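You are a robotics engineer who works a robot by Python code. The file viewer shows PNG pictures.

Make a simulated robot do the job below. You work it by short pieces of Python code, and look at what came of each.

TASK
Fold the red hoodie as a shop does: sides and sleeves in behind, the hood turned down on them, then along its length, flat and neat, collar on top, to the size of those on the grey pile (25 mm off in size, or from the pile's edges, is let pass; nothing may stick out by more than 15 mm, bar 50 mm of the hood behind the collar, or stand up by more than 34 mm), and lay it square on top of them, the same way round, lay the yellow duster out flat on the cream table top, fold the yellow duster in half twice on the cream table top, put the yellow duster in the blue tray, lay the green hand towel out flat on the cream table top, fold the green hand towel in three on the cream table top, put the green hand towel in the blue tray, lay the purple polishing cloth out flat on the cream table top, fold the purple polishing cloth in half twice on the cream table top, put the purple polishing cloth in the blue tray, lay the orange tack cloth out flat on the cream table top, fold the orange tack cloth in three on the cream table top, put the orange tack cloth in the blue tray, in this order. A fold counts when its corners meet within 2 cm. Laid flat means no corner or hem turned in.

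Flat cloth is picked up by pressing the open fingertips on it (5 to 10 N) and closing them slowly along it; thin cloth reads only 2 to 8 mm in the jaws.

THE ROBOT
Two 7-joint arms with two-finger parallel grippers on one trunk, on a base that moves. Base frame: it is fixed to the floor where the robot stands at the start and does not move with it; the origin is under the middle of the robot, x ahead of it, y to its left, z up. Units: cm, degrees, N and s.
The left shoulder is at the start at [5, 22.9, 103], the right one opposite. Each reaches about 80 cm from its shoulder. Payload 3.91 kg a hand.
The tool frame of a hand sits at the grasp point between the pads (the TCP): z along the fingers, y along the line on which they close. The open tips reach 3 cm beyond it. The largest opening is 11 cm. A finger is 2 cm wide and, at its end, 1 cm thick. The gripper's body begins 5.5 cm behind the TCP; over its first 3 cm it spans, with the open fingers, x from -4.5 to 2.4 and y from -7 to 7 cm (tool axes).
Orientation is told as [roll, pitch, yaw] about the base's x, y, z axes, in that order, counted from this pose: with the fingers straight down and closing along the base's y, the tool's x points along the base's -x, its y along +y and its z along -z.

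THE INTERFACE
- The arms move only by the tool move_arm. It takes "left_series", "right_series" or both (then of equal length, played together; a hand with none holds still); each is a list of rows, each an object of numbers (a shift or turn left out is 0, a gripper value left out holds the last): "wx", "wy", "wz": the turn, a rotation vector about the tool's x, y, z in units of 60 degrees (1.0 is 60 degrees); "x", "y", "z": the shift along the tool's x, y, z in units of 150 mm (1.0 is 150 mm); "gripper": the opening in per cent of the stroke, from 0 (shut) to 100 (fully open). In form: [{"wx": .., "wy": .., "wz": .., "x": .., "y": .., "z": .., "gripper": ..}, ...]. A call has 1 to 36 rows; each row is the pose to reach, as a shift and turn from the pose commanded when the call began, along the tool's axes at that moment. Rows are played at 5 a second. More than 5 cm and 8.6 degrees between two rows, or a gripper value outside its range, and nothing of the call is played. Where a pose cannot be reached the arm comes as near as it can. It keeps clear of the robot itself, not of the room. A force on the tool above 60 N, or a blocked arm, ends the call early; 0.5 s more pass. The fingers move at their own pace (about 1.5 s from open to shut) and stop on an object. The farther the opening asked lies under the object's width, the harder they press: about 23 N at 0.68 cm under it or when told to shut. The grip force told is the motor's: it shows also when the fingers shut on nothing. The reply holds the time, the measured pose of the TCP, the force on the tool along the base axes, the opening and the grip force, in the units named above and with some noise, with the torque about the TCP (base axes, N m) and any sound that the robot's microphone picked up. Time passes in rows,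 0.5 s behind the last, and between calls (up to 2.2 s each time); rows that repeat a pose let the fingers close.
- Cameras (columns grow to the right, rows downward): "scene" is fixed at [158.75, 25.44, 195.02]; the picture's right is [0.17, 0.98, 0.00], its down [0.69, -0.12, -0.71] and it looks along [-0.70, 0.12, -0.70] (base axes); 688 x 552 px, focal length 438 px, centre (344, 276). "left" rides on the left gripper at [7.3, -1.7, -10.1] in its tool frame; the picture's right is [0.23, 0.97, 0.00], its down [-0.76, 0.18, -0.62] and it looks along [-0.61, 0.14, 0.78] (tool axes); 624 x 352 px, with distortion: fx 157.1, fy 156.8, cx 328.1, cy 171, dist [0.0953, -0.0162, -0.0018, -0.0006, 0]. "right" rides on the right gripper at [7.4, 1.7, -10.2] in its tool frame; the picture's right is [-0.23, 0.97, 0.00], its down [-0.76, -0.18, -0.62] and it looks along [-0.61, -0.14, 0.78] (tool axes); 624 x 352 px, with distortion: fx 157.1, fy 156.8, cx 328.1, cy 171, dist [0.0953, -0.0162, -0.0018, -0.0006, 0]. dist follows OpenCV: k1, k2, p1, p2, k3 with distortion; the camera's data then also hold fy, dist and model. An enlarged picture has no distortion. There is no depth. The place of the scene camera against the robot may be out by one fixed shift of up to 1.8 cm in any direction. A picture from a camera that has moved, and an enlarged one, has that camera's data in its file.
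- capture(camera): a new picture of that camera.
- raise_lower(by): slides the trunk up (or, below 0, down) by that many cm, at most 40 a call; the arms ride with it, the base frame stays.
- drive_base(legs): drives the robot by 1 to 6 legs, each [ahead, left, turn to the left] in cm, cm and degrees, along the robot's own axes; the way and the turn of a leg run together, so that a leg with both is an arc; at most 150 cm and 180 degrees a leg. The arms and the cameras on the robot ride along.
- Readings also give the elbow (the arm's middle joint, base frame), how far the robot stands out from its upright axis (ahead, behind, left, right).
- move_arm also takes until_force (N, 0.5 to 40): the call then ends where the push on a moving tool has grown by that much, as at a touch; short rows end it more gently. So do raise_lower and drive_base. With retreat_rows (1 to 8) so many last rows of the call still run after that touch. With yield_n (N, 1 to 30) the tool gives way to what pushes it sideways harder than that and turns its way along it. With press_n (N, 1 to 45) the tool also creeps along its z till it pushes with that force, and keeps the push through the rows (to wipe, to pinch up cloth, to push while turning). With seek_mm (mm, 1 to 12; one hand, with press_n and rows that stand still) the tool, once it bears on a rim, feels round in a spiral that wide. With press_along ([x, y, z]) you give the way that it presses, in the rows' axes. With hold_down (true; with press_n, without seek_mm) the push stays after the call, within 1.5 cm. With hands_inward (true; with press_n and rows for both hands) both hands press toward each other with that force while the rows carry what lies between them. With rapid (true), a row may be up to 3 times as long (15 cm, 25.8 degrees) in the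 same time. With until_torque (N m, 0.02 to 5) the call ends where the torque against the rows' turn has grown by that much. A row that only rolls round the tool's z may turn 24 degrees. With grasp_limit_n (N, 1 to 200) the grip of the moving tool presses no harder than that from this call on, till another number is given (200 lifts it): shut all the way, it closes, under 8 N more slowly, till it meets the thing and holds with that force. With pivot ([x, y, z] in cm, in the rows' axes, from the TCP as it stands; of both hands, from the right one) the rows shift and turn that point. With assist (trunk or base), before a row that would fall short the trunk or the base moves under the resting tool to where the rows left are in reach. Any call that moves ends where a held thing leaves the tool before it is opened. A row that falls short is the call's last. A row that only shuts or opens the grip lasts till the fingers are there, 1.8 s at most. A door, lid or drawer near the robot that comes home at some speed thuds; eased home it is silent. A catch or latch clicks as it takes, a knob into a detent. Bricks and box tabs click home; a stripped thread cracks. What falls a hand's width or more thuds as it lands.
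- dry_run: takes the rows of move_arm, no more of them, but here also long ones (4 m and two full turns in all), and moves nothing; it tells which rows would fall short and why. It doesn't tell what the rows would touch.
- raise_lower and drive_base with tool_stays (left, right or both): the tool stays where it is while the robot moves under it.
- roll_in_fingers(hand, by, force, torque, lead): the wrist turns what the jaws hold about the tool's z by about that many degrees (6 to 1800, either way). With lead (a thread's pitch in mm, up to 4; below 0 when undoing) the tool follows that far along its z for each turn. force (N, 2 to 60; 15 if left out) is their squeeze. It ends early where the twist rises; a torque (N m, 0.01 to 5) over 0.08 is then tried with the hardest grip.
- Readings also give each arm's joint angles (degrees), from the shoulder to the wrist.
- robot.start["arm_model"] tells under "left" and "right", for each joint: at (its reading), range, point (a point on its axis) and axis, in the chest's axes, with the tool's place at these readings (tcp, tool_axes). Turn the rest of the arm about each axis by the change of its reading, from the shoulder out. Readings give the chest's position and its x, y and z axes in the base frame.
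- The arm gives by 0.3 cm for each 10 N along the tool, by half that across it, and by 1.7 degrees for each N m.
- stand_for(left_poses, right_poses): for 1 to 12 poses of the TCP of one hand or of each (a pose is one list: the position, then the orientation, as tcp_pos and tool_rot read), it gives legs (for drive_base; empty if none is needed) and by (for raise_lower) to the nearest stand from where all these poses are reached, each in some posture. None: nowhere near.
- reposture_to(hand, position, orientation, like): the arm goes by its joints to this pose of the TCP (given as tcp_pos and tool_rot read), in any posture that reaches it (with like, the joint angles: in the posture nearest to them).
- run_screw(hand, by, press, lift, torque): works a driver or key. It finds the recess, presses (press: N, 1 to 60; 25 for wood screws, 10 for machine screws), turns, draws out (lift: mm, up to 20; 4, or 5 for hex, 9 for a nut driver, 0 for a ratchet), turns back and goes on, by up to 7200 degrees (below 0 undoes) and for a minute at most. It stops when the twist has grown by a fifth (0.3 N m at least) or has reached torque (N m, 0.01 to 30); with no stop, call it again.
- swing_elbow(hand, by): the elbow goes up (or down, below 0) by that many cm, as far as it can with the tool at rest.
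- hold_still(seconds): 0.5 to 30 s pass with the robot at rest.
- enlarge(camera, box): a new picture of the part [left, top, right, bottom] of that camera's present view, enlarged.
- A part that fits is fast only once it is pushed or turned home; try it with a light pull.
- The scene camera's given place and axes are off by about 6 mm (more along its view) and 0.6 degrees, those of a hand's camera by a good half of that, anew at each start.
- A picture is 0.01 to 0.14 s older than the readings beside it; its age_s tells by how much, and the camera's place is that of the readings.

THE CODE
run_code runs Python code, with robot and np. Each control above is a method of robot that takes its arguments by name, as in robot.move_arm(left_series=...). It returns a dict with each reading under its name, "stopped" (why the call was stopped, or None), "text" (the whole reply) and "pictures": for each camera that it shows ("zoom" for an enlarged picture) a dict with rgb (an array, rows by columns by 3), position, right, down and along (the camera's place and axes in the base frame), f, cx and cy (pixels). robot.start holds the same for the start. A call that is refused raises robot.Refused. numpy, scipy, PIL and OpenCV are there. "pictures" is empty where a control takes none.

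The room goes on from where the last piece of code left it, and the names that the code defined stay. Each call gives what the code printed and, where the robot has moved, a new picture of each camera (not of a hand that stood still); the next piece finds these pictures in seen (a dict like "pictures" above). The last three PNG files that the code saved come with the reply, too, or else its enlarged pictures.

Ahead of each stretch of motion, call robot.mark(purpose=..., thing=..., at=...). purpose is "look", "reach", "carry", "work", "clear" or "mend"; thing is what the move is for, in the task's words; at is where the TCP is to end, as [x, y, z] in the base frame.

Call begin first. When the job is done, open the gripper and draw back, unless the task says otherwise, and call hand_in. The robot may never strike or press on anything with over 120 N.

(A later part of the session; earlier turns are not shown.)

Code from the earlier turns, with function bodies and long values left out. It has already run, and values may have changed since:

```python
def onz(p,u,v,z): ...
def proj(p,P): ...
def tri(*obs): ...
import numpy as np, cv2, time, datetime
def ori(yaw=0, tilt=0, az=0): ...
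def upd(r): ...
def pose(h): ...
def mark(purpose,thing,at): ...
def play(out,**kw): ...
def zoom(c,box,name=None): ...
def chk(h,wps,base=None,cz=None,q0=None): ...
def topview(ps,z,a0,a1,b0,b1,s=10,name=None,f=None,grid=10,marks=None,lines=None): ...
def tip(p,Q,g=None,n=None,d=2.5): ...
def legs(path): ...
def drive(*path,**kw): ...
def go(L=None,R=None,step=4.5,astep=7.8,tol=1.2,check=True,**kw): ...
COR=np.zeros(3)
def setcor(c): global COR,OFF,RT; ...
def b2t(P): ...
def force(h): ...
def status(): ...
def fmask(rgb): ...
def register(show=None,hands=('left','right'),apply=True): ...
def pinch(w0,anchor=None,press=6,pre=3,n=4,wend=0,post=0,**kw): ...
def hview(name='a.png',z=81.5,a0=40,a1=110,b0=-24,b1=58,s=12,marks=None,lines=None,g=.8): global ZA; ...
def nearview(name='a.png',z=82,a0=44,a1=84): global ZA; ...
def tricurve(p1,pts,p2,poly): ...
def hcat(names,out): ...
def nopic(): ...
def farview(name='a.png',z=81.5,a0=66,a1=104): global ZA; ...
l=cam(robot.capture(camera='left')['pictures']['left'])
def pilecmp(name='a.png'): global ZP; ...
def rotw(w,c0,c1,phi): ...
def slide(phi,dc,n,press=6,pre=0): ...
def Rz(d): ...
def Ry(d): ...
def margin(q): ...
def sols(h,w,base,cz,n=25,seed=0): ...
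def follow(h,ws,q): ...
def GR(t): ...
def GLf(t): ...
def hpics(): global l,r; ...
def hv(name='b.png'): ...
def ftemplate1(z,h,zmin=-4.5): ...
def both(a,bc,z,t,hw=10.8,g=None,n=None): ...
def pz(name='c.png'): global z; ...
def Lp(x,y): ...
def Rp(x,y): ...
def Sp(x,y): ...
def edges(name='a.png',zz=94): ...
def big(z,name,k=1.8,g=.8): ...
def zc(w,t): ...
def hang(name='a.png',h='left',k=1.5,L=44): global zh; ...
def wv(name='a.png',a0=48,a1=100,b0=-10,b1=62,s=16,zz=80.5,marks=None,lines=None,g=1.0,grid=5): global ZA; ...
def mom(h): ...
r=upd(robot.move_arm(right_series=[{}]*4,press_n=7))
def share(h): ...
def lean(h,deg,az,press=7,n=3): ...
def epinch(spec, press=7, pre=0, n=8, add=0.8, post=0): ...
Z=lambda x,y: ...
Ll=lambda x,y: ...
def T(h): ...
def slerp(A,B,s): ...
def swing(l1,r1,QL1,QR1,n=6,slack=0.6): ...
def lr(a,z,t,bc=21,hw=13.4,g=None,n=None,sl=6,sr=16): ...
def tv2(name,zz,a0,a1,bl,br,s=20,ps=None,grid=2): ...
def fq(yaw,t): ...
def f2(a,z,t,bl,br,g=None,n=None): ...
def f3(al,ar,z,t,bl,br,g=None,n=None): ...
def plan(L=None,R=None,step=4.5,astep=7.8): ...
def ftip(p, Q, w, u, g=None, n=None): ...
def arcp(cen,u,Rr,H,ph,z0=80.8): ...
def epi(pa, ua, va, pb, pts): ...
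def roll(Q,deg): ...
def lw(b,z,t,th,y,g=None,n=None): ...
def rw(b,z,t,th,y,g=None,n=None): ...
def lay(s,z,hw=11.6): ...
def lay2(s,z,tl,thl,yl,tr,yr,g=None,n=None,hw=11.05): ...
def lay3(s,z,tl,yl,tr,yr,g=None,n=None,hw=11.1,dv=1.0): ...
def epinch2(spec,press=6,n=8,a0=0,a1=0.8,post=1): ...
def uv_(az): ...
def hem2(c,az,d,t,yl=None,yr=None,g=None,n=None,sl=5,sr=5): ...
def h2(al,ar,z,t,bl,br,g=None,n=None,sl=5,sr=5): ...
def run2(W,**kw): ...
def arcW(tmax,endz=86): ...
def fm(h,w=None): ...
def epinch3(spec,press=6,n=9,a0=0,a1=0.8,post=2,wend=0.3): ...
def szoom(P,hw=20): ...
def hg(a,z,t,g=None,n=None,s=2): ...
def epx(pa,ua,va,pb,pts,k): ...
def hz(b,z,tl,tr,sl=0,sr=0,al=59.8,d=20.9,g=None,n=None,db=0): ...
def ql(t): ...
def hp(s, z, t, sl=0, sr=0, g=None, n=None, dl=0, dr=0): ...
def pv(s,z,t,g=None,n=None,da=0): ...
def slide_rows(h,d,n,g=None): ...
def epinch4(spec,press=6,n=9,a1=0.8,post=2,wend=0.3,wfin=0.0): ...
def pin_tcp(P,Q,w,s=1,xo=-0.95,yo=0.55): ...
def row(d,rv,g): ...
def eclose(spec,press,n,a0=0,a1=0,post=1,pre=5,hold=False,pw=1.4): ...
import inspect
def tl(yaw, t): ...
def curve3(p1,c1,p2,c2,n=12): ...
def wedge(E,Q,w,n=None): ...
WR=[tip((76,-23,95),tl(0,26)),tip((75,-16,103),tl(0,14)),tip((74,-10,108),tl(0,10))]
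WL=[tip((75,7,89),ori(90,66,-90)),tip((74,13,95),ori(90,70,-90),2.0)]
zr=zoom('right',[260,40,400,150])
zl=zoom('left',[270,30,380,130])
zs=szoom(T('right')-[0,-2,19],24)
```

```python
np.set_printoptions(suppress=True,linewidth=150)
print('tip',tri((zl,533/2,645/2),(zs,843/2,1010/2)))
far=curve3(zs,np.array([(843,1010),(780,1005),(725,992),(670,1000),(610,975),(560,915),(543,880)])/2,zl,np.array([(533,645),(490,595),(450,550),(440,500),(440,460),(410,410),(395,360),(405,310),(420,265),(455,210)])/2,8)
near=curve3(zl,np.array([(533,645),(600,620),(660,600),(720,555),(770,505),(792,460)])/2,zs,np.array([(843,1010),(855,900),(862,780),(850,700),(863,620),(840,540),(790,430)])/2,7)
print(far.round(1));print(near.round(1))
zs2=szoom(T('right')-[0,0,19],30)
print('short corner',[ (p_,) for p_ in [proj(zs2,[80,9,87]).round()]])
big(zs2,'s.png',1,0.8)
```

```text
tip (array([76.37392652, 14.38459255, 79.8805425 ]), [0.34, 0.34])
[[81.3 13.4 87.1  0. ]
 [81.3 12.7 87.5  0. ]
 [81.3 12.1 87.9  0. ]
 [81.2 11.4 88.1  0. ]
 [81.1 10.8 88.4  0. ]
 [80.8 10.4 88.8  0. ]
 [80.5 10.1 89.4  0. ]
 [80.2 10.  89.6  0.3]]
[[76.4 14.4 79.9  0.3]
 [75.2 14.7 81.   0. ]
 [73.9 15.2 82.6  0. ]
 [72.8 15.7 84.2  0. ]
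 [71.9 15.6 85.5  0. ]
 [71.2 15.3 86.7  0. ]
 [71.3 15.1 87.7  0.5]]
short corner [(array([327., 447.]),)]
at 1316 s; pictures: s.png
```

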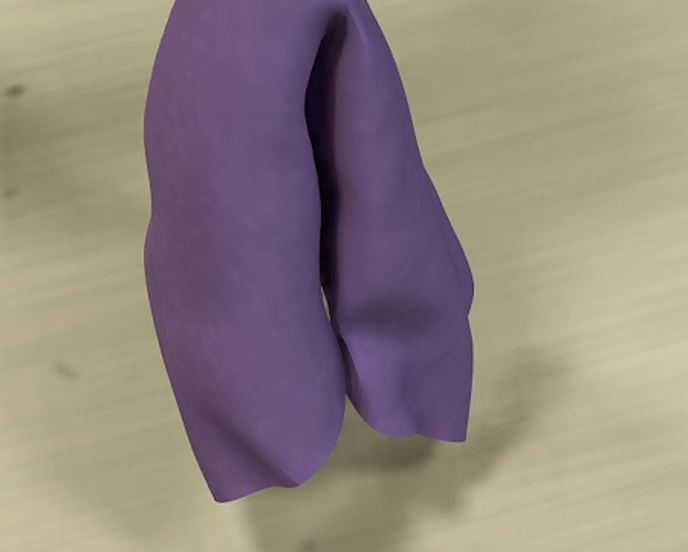

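```python
def rollto(h,p,Q1,step=14,g=None):
    return go(**{('R' if h=='right' else 'L'):[tip(p,Q1,g)]},astep=step)
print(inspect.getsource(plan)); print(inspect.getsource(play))
```

```text
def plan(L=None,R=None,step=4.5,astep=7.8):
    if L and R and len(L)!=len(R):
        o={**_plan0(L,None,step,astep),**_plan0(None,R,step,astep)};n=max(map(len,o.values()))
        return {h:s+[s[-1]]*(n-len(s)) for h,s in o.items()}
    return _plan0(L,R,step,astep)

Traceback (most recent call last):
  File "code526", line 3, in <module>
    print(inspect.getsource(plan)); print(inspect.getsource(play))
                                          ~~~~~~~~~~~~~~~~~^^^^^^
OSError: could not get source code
at 1316 s; pictures: none, as the robot has not moved
```

```python
mark('mend','purple polishing cloth',[70,9,114])
W=[tip((72,10,110.5),ori(-55,14,60)),tip((70,9,111.5),ori(-110,16,50))]
chk('right',W+[tip((68,9,111.5),ori(-160,16,50)),tip((66,9,111.5),ori(-205,16,50))])
go(R=W,astep=8.2)
status();hpics()
zl=zoom('left',[260,0,400,130]);big(zl,'l.png',2,0.7)
zs=szoom(T('right')-[0,0,14],40);big(zs,'s.png',2,0.7)
```

```text
r [ 72.   9. 113.] [ 94  15 -67  97 -88 100 -42] err 0.0 elbow [ 65. -22. 119.]
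r [ 70.   8. 114.] [ 96  17 -67 104 -88 100  18] err 0.0 elbow [ 65. -23. 120.]
r [ 68.   8. 114.] [ 97  18 -67 107 -87 100  71] err 0.0 elbow [ 64. -23. 121.]
r [ 66.   8. 114.] [ 98  18 -68 111 -85  99 120] err 0.0 elbow [ 64. -24. 121.]
L tip [74.9 34.3 94.9] z [-0.01 -0.94 -0.34] y [-1.    0.01 -0.  ] w 1.97 F [ 0.6  0.9 -0.4] q [61, 66, -76, 77, -26, 77, -101]
R tip [ 70.1   9.  111.4] z [ 0.18  0.21 -0.96] y [ 0.93 -0.35  0.1 ] w 1.14 F [ 0.6  1.  -0.5] q [96, 17, -68, 103, -88, 100, 18]
base [29.1  6.9  0.7] chest 116.35 t 1319.2 | 14:47
at 1322 s; pictures: scene, right, l.png, s.png
```

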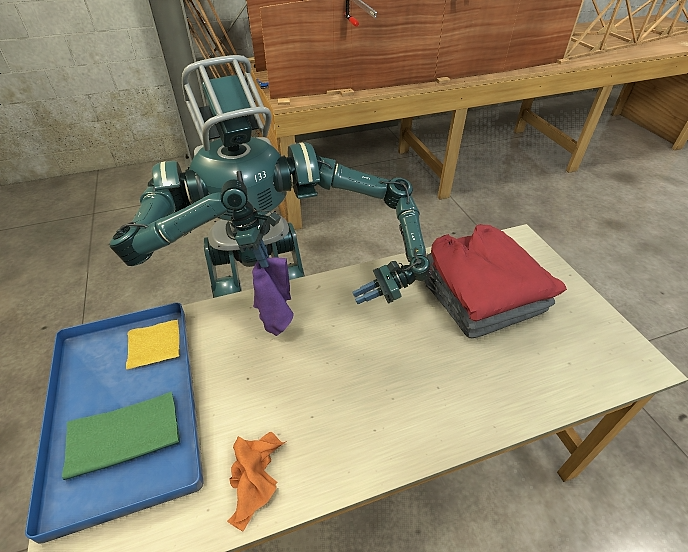

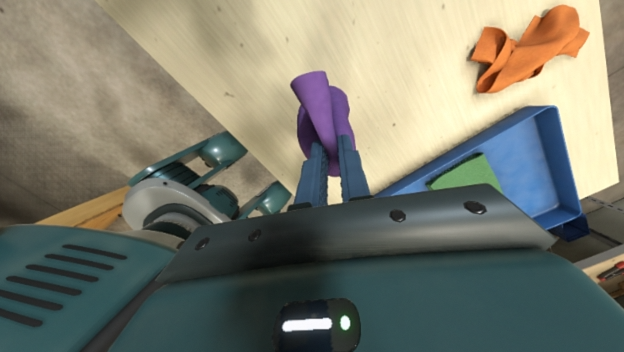

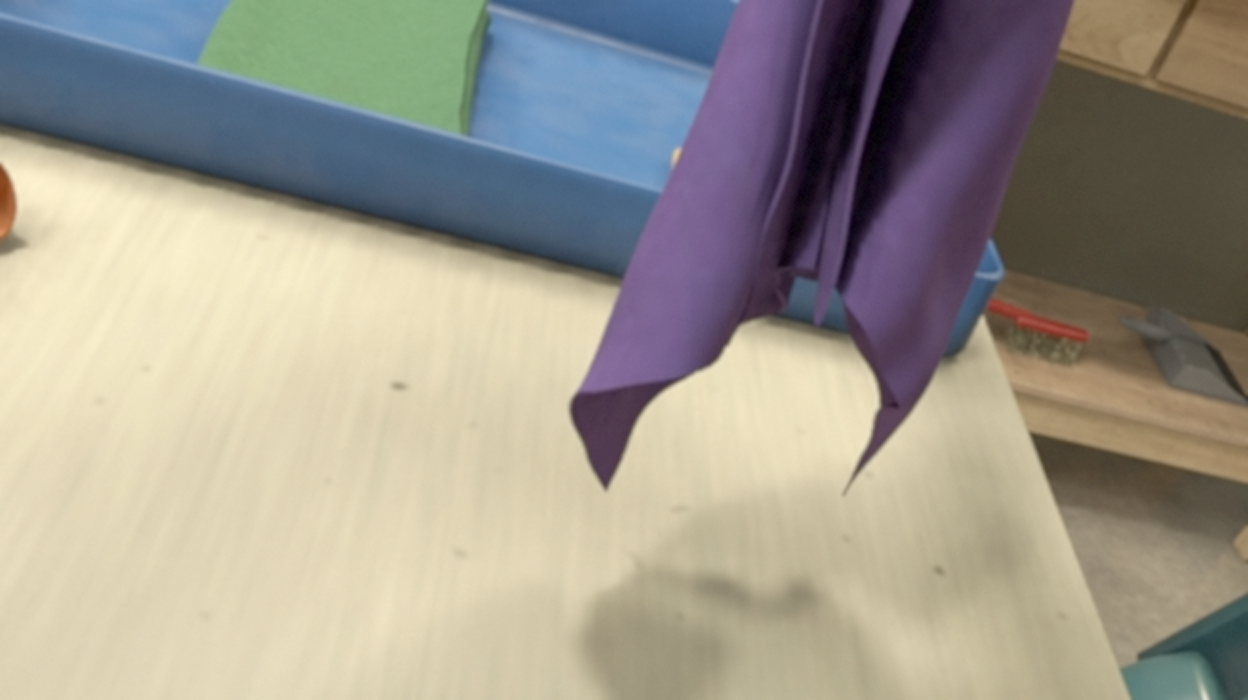

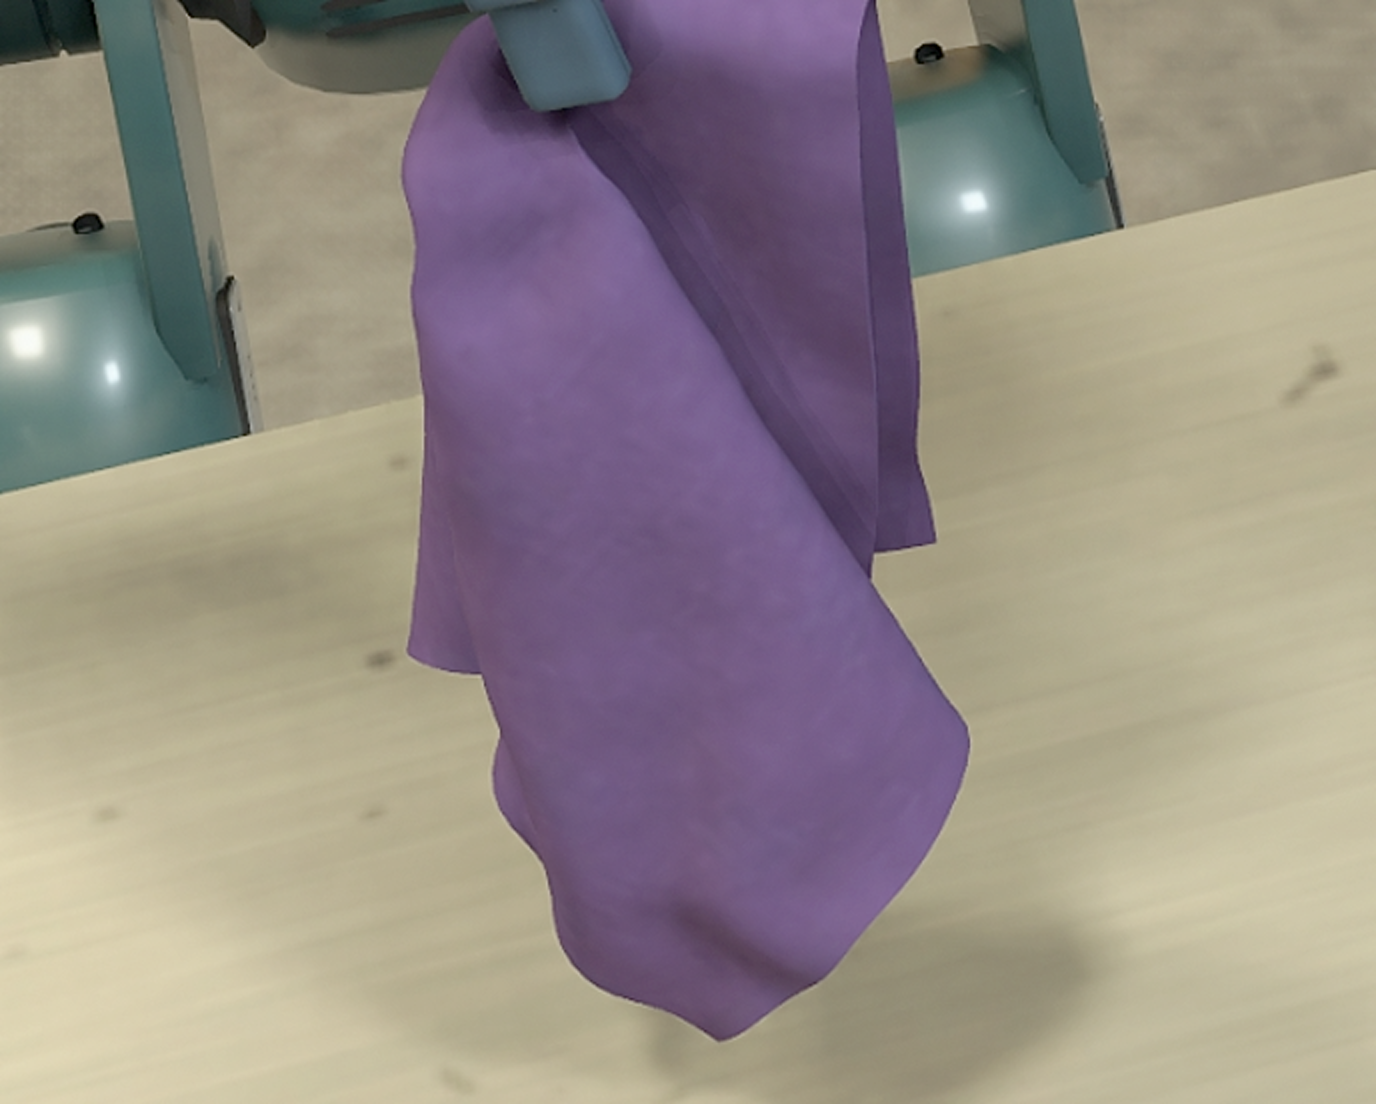

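```python
print(tri((zl,845/2,495/2),(zs,936/2,543/2)))
print(tri((zl,605/2,488/2),(zs,720/2,1040/2)),tri((zl,572/2,408/2),(zs,968/2,740/2)))
for nm,pt in (('L spike',(845,495)),('L kink',(893,405)),('L mid',(820,322))):
    d=[onz(zl,pt[0]/2,pt[1]/2,zz) for zz in (86,90,94,98)]
    print(nm,[ (x.round(1).tolist(),(proj(zs,x)*2).round().tolist()) for x in d])
big(zoom('left',[335,40,385,100]),'l.png',2,0.7)
big(zoom('right',[280,60,370,180]),'r.png',2,0.7)
```

```text
(array([66.5945252 , 15.09548383, 90.43156454]), [1.21, 1.21])
(array([73.76590451,  7.7619118 , 83.96801014]), [1.03, 1.03]) (array([74.82724942, 14.63871223, 91.56807995]), [2.21, 2.21])
L spike [([65.4, 9.0, 86.0], [708.0, 745.0]), ([67.7, 15.9, 90.0], [1002.0, 629.0]), ([70.0, 22.8, 94.0], [1308.0, 509.0]), ([72.2, 29.7, 98.0], [1626.0, 384.0])]
L kink [([62.7, 1.3, 86.0], [364.0, 741.0]), ([65.5, 9.8, 90.0], [722.0, 626.0]), ([68.3, 18.2, 94.0], [1094.0, 506.0]), ([71.1, 26.7, 98.0], [1481.0, 382.0])]
L mid [([65.7, -4.3, 86.0], [145.0, 897.0]), ([67.9, 5.2, 90.0], [551.0, 751.0]), ([70.1, 14.8, 94.0], [969.0, 599.0]), ([72.3, 24.4, 98.0], [1401.0, 444.0])]
at 1322 s; pictures: l.png, r.png
```

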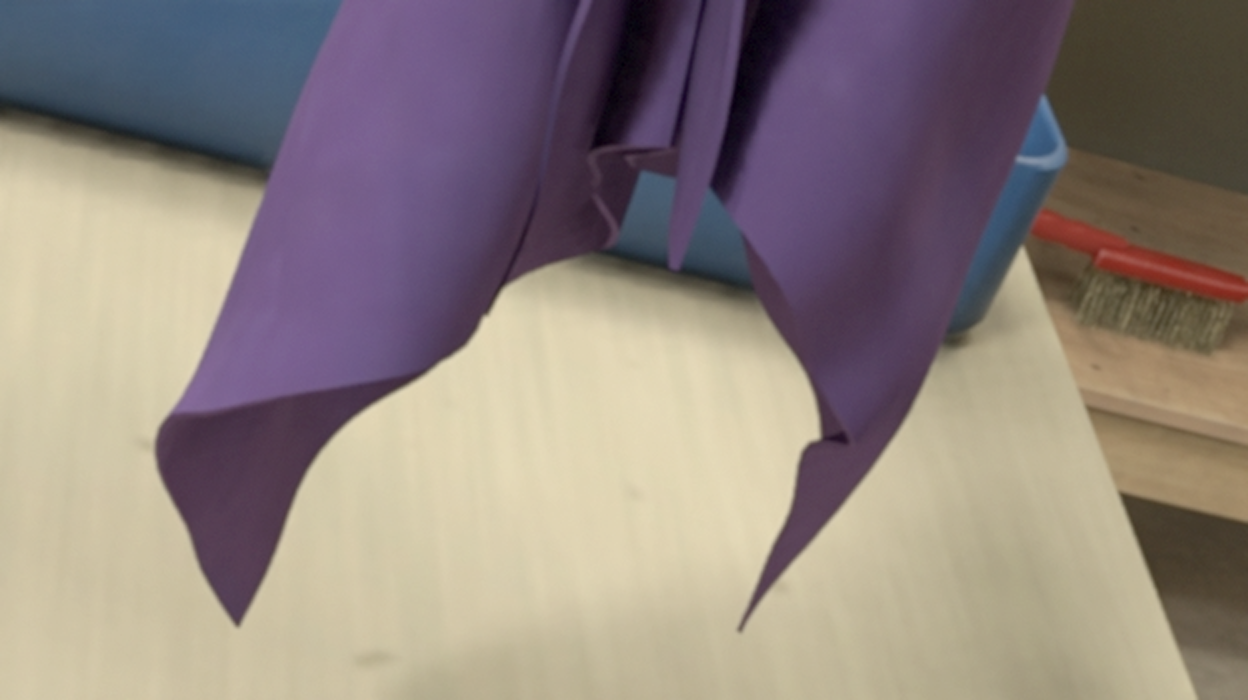

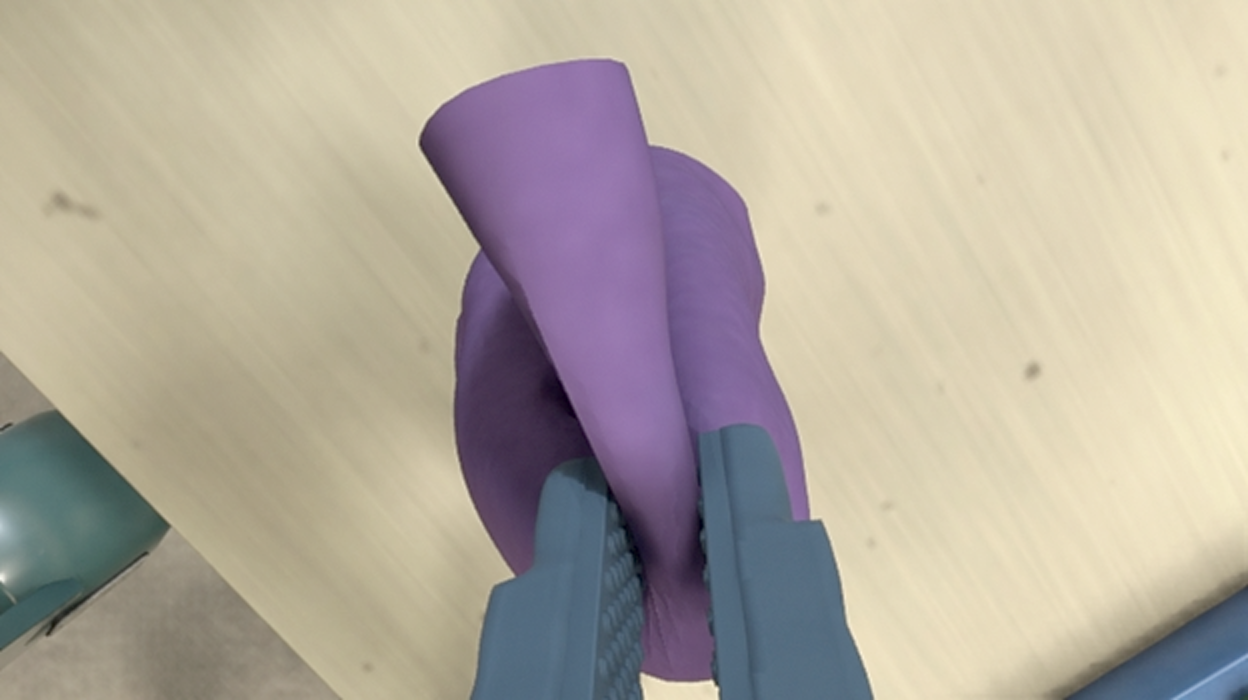

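```python
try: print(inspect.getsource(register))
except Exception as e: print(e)
wv('a.png',46,112,-22,44,s=12,zz=80.1)
topview([l],80.1,46,112,-22,44,s=12,name='tl.png',grid=5)
topview([r],80.1,46,112,-22,44,s=12,name='tr.png',grid=5)
```

```text
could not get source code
at 1322 s; pictures: a.png, tl.png, tr.png
```

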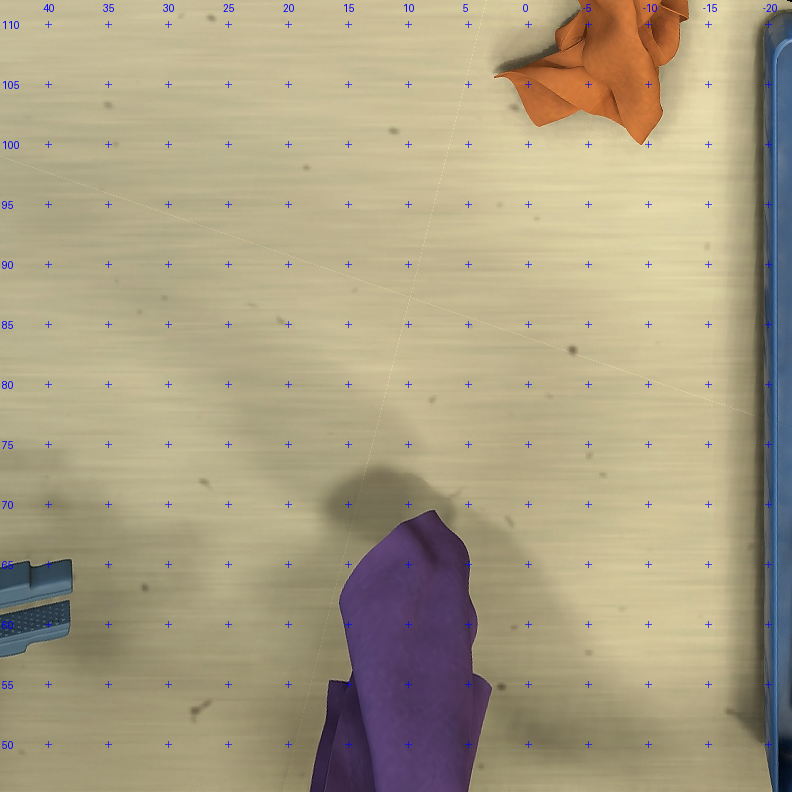

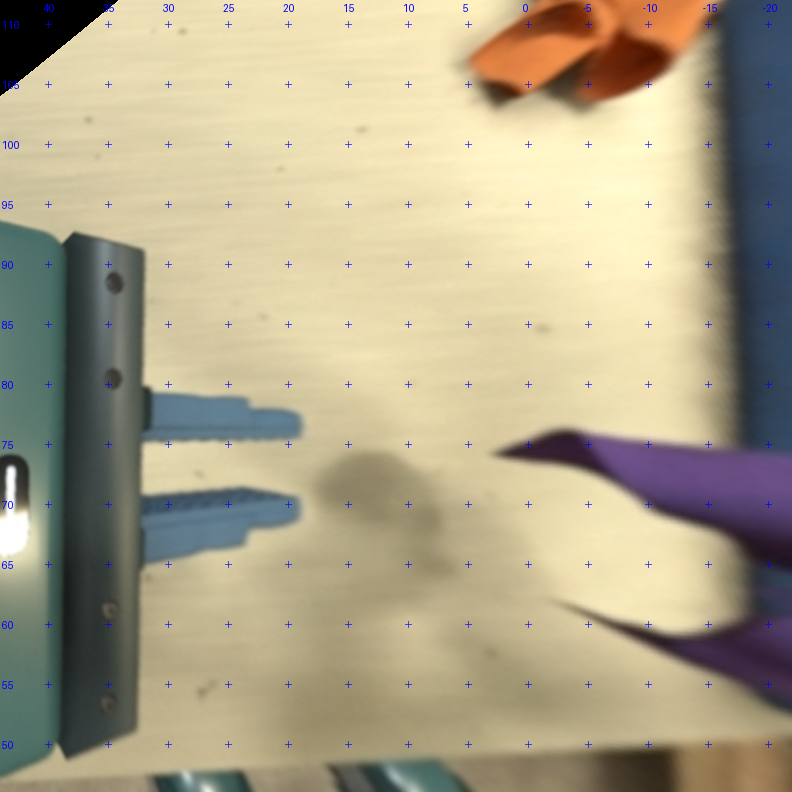

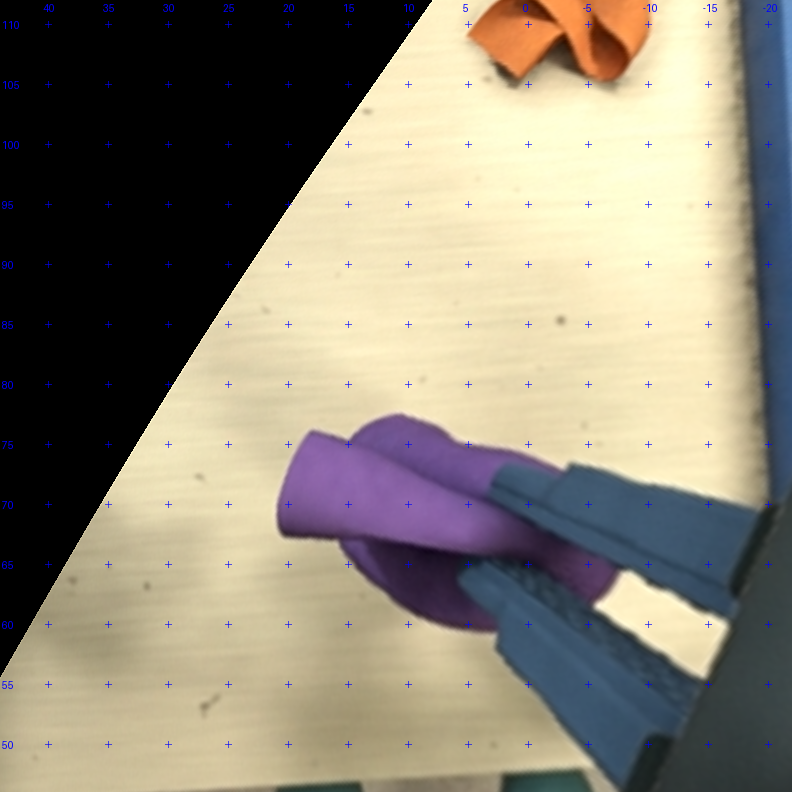

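```python
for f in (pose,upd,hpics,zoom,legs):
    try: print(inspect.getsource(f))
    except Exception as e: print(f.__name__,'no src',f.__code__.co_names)
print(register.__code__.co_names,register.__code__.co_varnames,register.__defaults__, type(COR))
sp=np.array([(82.8,-3.7,84.6,-1.3),(82.8,-3.7,85.3,-2.7),(101.1,11.2,101.2,13.8),(101.1,11.2,102.8,13.4),(52.8,27.8,54.3,27.2),(52.8,27.8,53.1,27),(63,32,63.2,31.8),(103.2,35,102,36.6),(110.5,26.4,109.4,28.8),(71.8,27,72.5,27.5),(71.8,27,72.3,27.4),(54.8,2.2,57.6,3.1)])
def rigid(A,B):
    ca,cb=A.mean(0),B.mean(0);H=(A-ca).T@(B-cb);th=np.arctan2(H[0,1]-H[1,0],H[0,0]+H[1,1]);R_=np.array([[np.cos(th),-np.sin(th)],[np.sin(th),np.cos(th)]])
    return th,R_,cb-R_@ca
th,R2,t2=rigid(sp[:,2:],sp[:,:2]);print(np.degrees(th),t2,((R2@sp[:,2:].T).T+t2-sp[:,:2]).round(1))
```

```text
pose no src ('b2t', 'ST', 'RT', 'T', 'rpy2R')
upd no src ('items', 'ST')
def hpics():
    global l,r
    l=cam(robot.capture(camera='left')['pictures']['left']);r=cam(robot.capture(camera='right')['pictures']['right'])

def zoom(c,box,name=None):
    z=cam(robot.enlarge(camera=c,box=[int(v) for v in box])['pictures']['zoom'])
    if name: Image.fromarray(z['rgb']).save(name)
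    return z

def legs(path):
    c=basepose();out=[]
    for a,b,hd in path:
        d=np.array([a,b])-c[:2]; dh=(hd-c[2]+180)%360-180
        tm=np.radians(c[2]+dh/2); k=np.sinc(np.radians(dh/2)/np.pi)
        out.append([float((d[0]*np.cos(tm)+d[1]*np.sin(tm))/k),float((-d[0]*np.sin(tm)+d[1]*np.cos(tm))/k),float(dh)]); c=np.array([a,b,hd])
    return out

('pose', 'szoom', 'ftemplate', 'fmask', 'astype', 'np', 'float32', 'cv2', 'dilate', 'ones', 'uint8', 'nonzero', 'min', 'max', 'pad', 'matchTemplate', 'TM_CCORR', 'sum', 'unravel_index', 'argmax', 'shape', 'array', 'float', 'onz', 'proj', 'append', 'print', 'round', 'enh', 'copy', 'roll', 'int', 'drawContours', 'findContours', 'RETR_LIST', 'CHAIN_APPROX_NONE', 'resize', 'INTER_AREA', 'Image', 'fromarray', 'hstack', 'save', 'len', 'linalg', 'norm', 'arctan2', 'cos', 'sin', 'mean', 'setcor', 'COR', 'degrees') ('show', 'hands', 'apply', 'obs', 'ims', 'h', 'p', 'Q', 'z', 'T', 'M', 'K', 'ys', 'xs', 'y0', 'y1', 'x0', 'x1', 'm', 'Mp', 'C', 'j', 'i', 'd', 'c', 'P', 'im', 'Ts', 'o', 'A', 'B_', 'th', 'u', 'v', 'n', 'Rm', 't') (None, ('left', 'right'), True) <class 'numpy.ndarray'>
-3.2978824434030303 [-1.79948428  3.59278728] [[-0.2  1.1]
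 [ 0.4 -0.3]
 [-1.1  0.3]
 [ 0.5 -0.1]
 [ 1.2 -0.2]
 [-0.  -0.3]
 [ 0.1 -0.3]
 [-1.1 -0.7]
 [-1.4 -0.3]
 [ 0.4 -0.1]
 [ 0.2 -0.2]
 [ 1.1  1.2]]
at 1322 s; pictures: none, as the robot has not moved
```

```python
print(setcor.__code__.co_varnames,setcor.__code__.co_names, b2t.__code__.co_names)
p_old=T('left').copy();C0=COR.copy()
tn=R2@C0[:2]+t2
try: setcor(np.array([tn[0],tn[1],C0[2]+np.degrees(th)]))
except TypeError as e:
    print(e); setcor(tn[0],tn[1],C0[2]+np.degrees(th))
print(COR,T('left'),R2@p_old[:2]+t2)
status();hpics()
zl=zoom('left',[260,0,400,130])
print(tri((zl,845/2,495/2),(zs,936/2,543/2)))
print(tri((zl,605/2,488/2),(zs,720/2,1040/2)))
```

```text
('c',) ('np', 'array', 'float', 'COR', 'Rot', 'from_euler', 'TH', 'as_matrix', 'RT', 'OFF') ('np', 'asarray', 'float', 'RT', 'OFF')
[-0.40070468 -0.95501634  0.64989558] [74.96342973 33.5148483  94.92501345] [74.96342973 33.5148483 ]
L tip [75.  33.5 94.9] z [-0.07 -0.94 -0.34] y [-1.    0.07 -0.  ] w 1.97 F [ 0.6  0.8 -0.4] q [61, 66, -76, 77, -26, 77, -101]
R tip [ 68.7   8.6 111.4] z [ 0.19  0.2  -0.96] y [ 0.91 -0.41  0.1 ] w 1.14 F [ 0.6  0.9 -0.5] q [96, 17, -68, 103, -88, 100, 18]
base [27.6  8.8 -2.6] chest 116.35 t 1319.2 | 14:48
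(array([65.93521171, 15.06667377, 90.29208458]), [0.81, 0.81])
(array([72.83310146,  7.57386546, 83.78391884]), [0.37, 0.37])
at 1322 s; pictures: 2329_zoom.png
```

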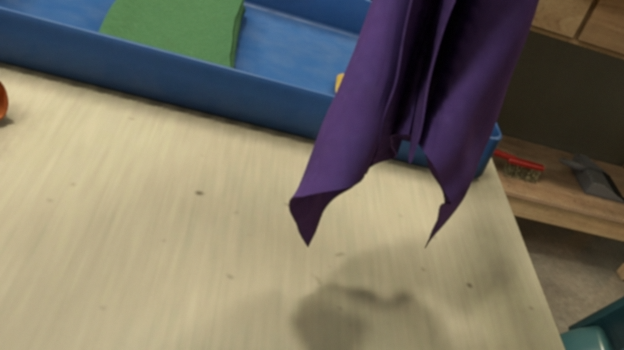

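```python
l0=zoom('left',[335,40,385,100]);
mark('mend','purple polishing cloth',[66,16,91.6])
W=[tip((66.3,22,91.5),ori(90,82,-90),3.0)]
chk('left',W+[tip((66,13,91),ori(90,82,-90))])
go(L=W)
status();hpics()
big(l,'l.png',2,0.8)
zs=szoom([66,15,92],26);big(zs,'s.png',1,0.7)
```

```text
l [66. 24. 92.] [  44   69  -76  104  -13   50 -115] err 0.0 elbow [ 44.  59. 107.]
l [66. 15. 91.] [  47   59  -80  108  -18   36 -110] err 0.0 elbow [ 48.  56. 104.]
L tip [66.1 21.9 91.6] z [ 0.   -0.99 -0.14] y [-1. -0. -0.] w 3.0 F [0.4 0.4 0.2] q [43, 69, -74, 104, -14, 50, -114]
R tip [ 68.7   8.6 111.4] z [ 0.19  0.2  -0.96] y [ 0.91 -0.4   0.1 ] w 1.14 F [-0.3 -0.7  0.1] q [96, 17, -68, 103, -88, 100, 17]
base [27.6  8.8 -2.6] chest 116.35 t 1323.4 | 14:49
at 1324 s; pictures: scene, left, l.png, s.png
```

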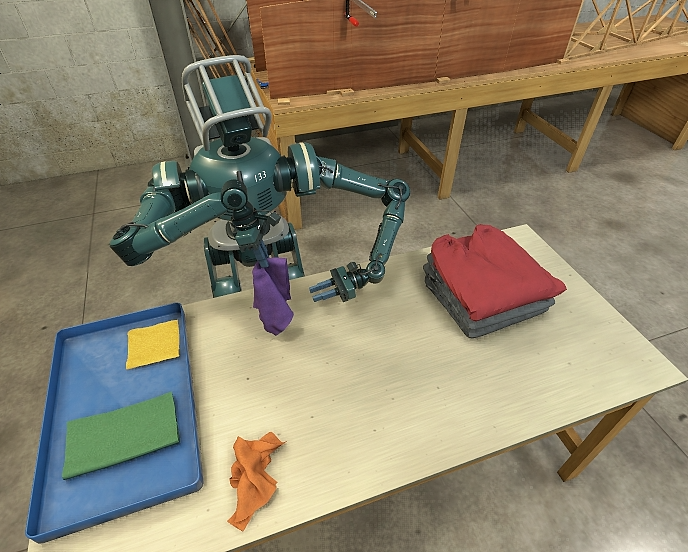

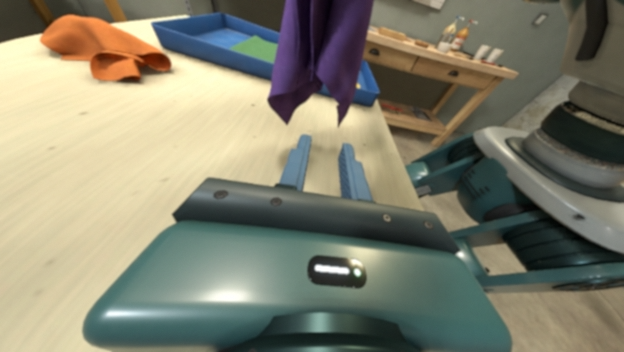

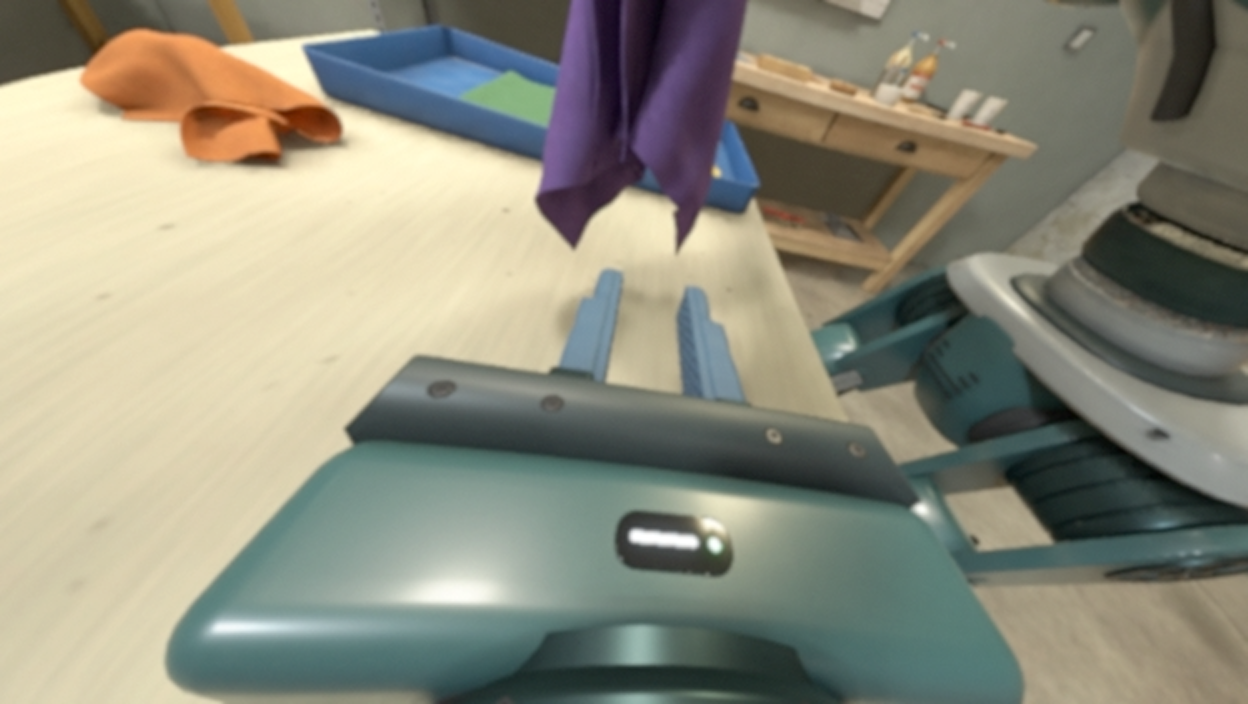

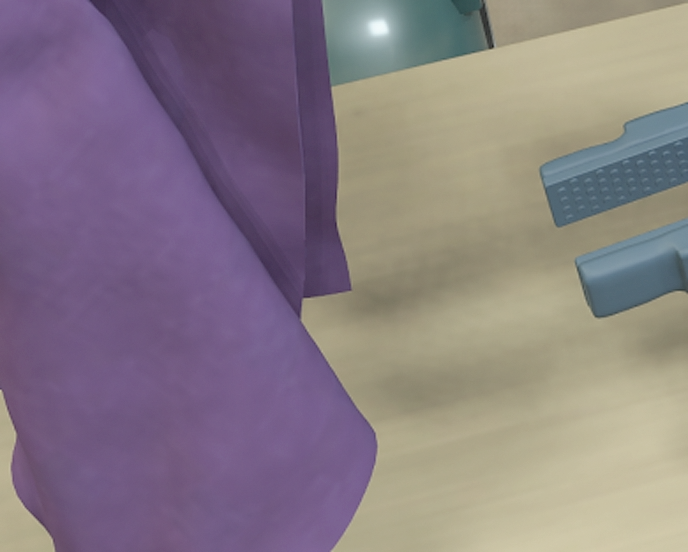

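```python
l1=zoom('left',[300,60,380,135]);big(l1,'l.png',2,0.7)
print(tri((l0,740/2,632/2),(l,678/2,255/2)),tri((zs,351,290),(l,678/2,255/2)),tri((zs,351,290),(l,678/2,255/2),(l0,740/2,632/2)))
print('kink',tri((l0,848/2,440/2),(l,679/2,210/2)))
print('tip',tri((l0,238/2,626/2),(l,574/2,250/2)))
print(proj(zs,T('left')+0.5*pose('left')[1][:,2]))
```

```text
(array([63.29612621,  7.47157772, 85.41722949]), [0.17, 0.17]) (array([64.65724901, 15.14391128, 90.04331245]), [0.03, 0.03]) (array([65.26212154, 15.02839701, 89.97694043]), [0.52, 0.6, 1.05])
kink (array([65.08128014, 12.65980031, 91.61577235]), [0.1, 0.1])
tip (array([72.61133255,  7.39874141, 83.46831844]), [0.18, 0.18])
[557.71159475 243.30971367]
at 1324 s; pictures: l.png
```

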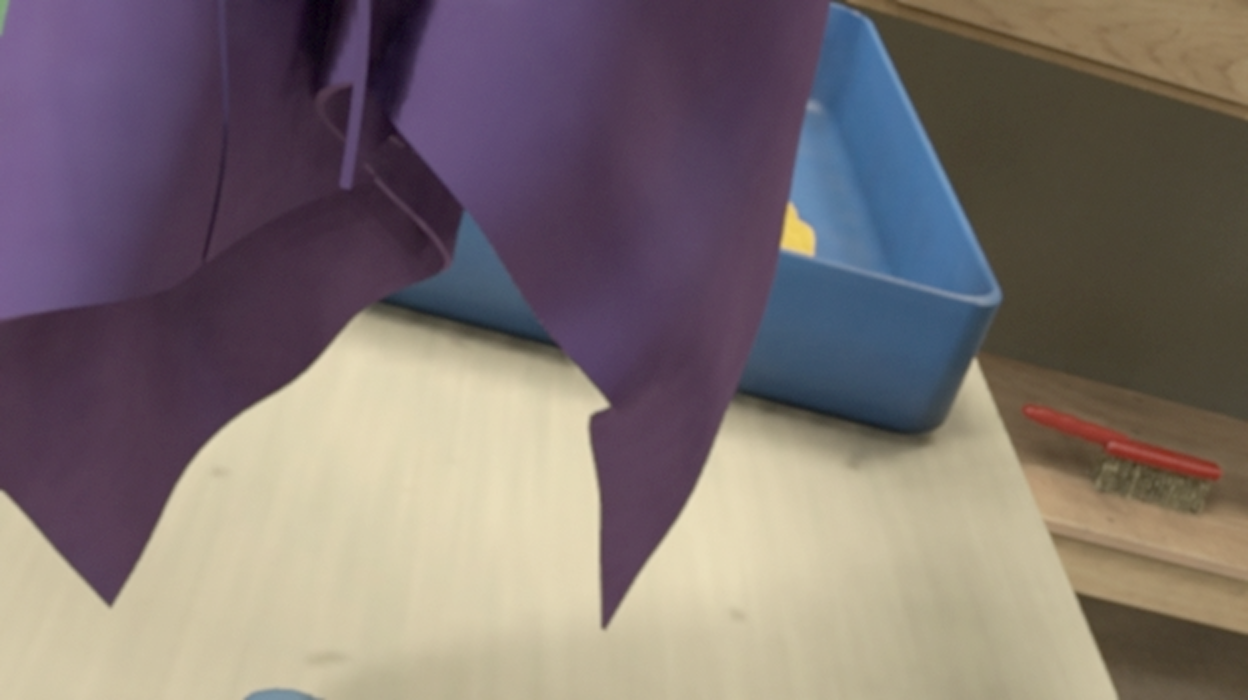

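```python
WR=[tip((69,6,115),ori(-50,20,40)),tip((69,4,118),ori(10,24,35)),tip((69,2,119),ori(64,26,35))]
WL=[tip((64,24,92),ori(90,86,-90),3.0)]
chk('right',WR)
go(R=WR,L=WL,astep=8.3)
status();hpics()
big(l,'l.png',2,0.8)
zs=szoom(T('right')-[0,0,18],40);big(zs,'s.png',2,0.7)
```

```text
r [ 68.   5. 117.] [ 98  22 -63 106 -88 102 -47] err 0.0 elbow [ 60. -25. 122.]
r [ 68.   3. 120.] [ 100   25  -60  108  -88  103 -108] err 0.0 elbow [ 60. -27. 123.]
r [ 68.   1. 121.] [ 100   28  -57  110  -88  104 -164] err 0.0 elbow [ 59. -29. 122.]
L tip [64.1 24.1 91.9] z [ 0.   -1.   -0.07] y [-1. -0. -0.] w 3.0 F [ 0.6  0.3 -0.4] q [37, 73, -72, 104, -8, 55, -122]
R tip [ 69.    2.1 119.1] z [ 0.36  0.25 -0.9 ] y [-0.86  0.47 -0.21] w 1.11 F [ 0.9  0.5 -0.4] q [103, 29, -61, 109, -86, 101, -164]
base [27.6  8.8 -2.6] chest 116.37 t 1328.7 | 14:50
at 1330 s; pictures: scene, right, left, l.png, s.png
```

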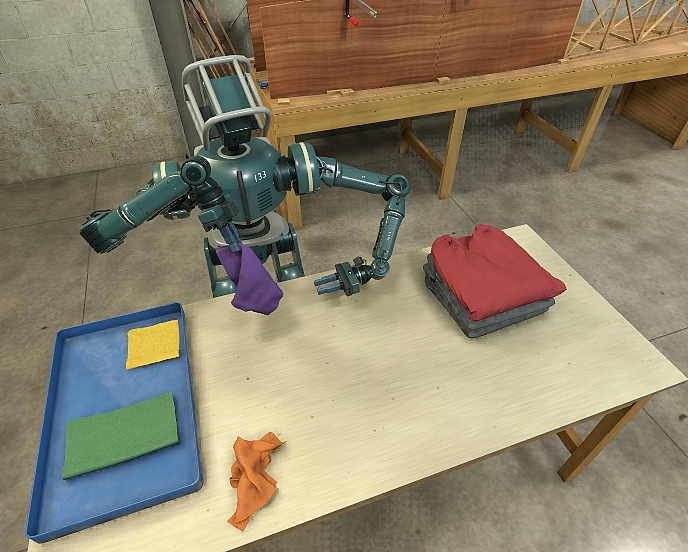

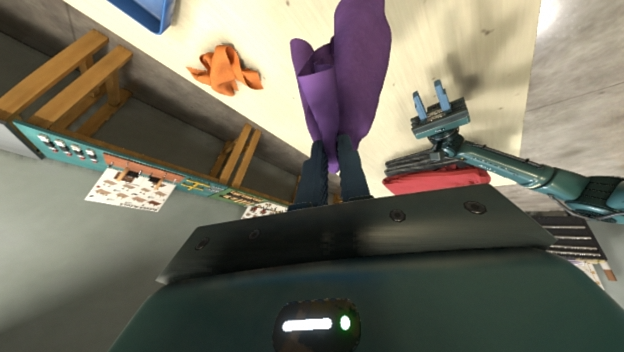

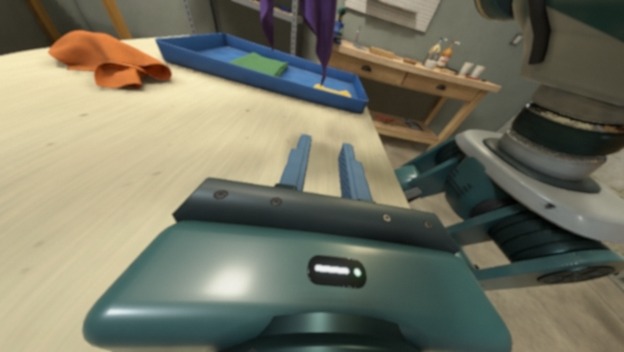

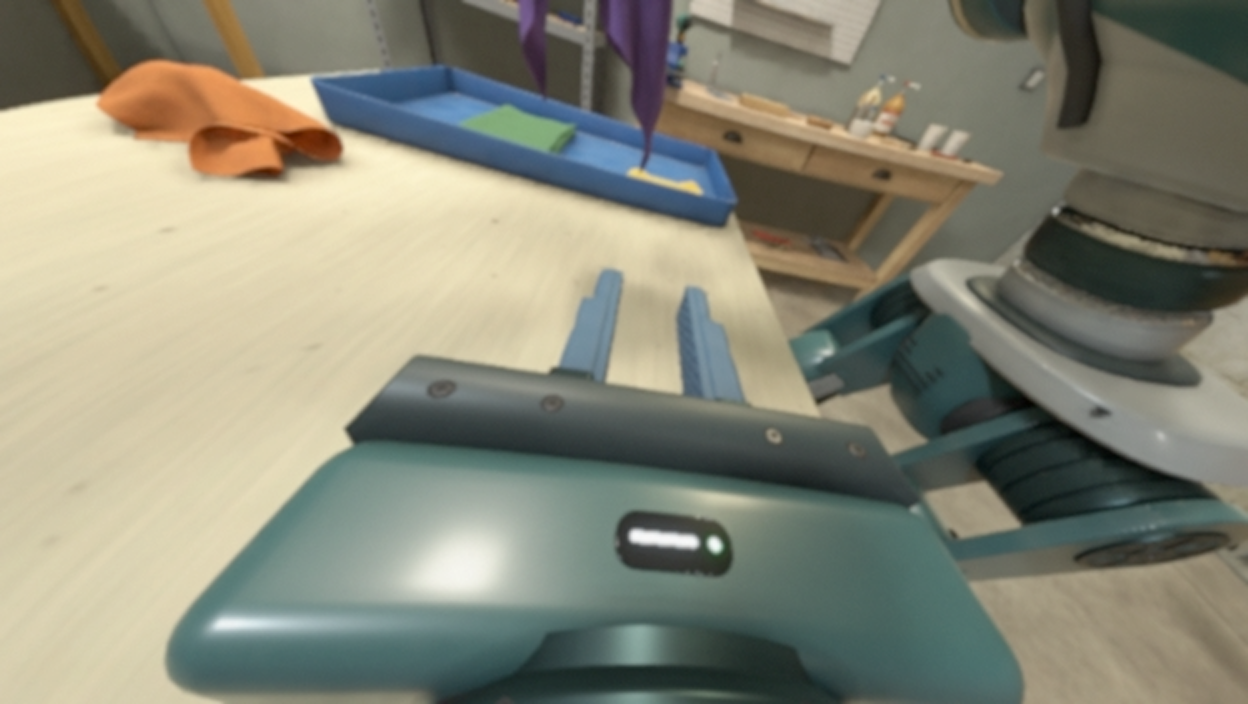

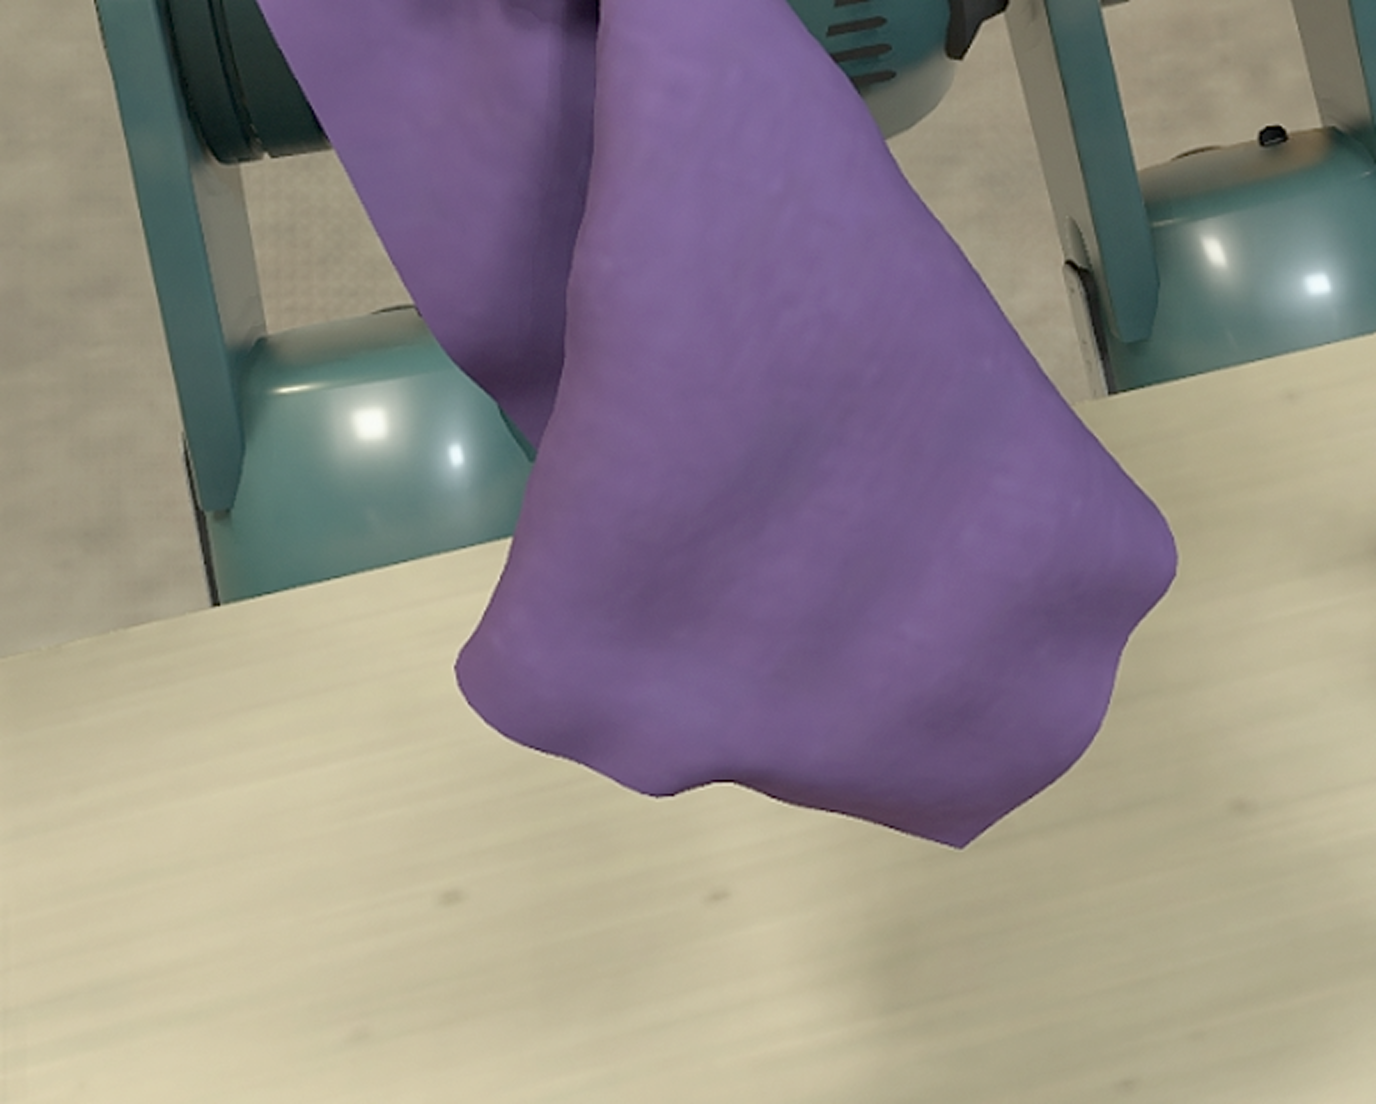

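```python
l1=zoom('left',[245,0,345,100]);big(l1,'l.png',2,0.7)
c,_=tri((zs,960/2,848/2),(l,545/2,97/2));print(c,_)
def onplane(pic,u,v,P,n):
    o=np.array(pic['position']) if 'position' in pic else None
    a=onz(pic,u,v,80.);b=onz(pic,u,v,100.);d=b-a;n=np.array(n,float)
    return a+d*((np.array(P)-a)@n)/(d@n)
for uv in ((1030,795),(1090,745),(1125,640),(1178,565),(860,820),(720,780),(655,797),(455,665)):
    X=onplane(zs,uv[0]/2,uv[1]/2,c,[1,0,0]);print(uv,(X-c).round(1),(proj(l1,X)*2).round())
```

```text
[73.45904113  6.28101381 95.05493978] [0.13, 0.13]
(1030, 795) [0.  1.6 1.3] [443. 248.]
(1090, 745) [0.  3.1 2.4] [419. 172.]
(1125, 640) [0.  4.1 5.4] [393. -93.]
(1178, 565) [0.  5.5 7.2] [ 355. -320.]
(860, 820) [ 0.  -2.   1.9] [493. 199.]
(720, 780) [ 0.  -4.7  4.2] [528.  48.]
(655, 797) [ 0.  -6.   4.1] [542.  52.]
(455, 665) [ 0.  -9.2  9.4] [ 589. -295.]
at 1330 s; pictures: l.png
```

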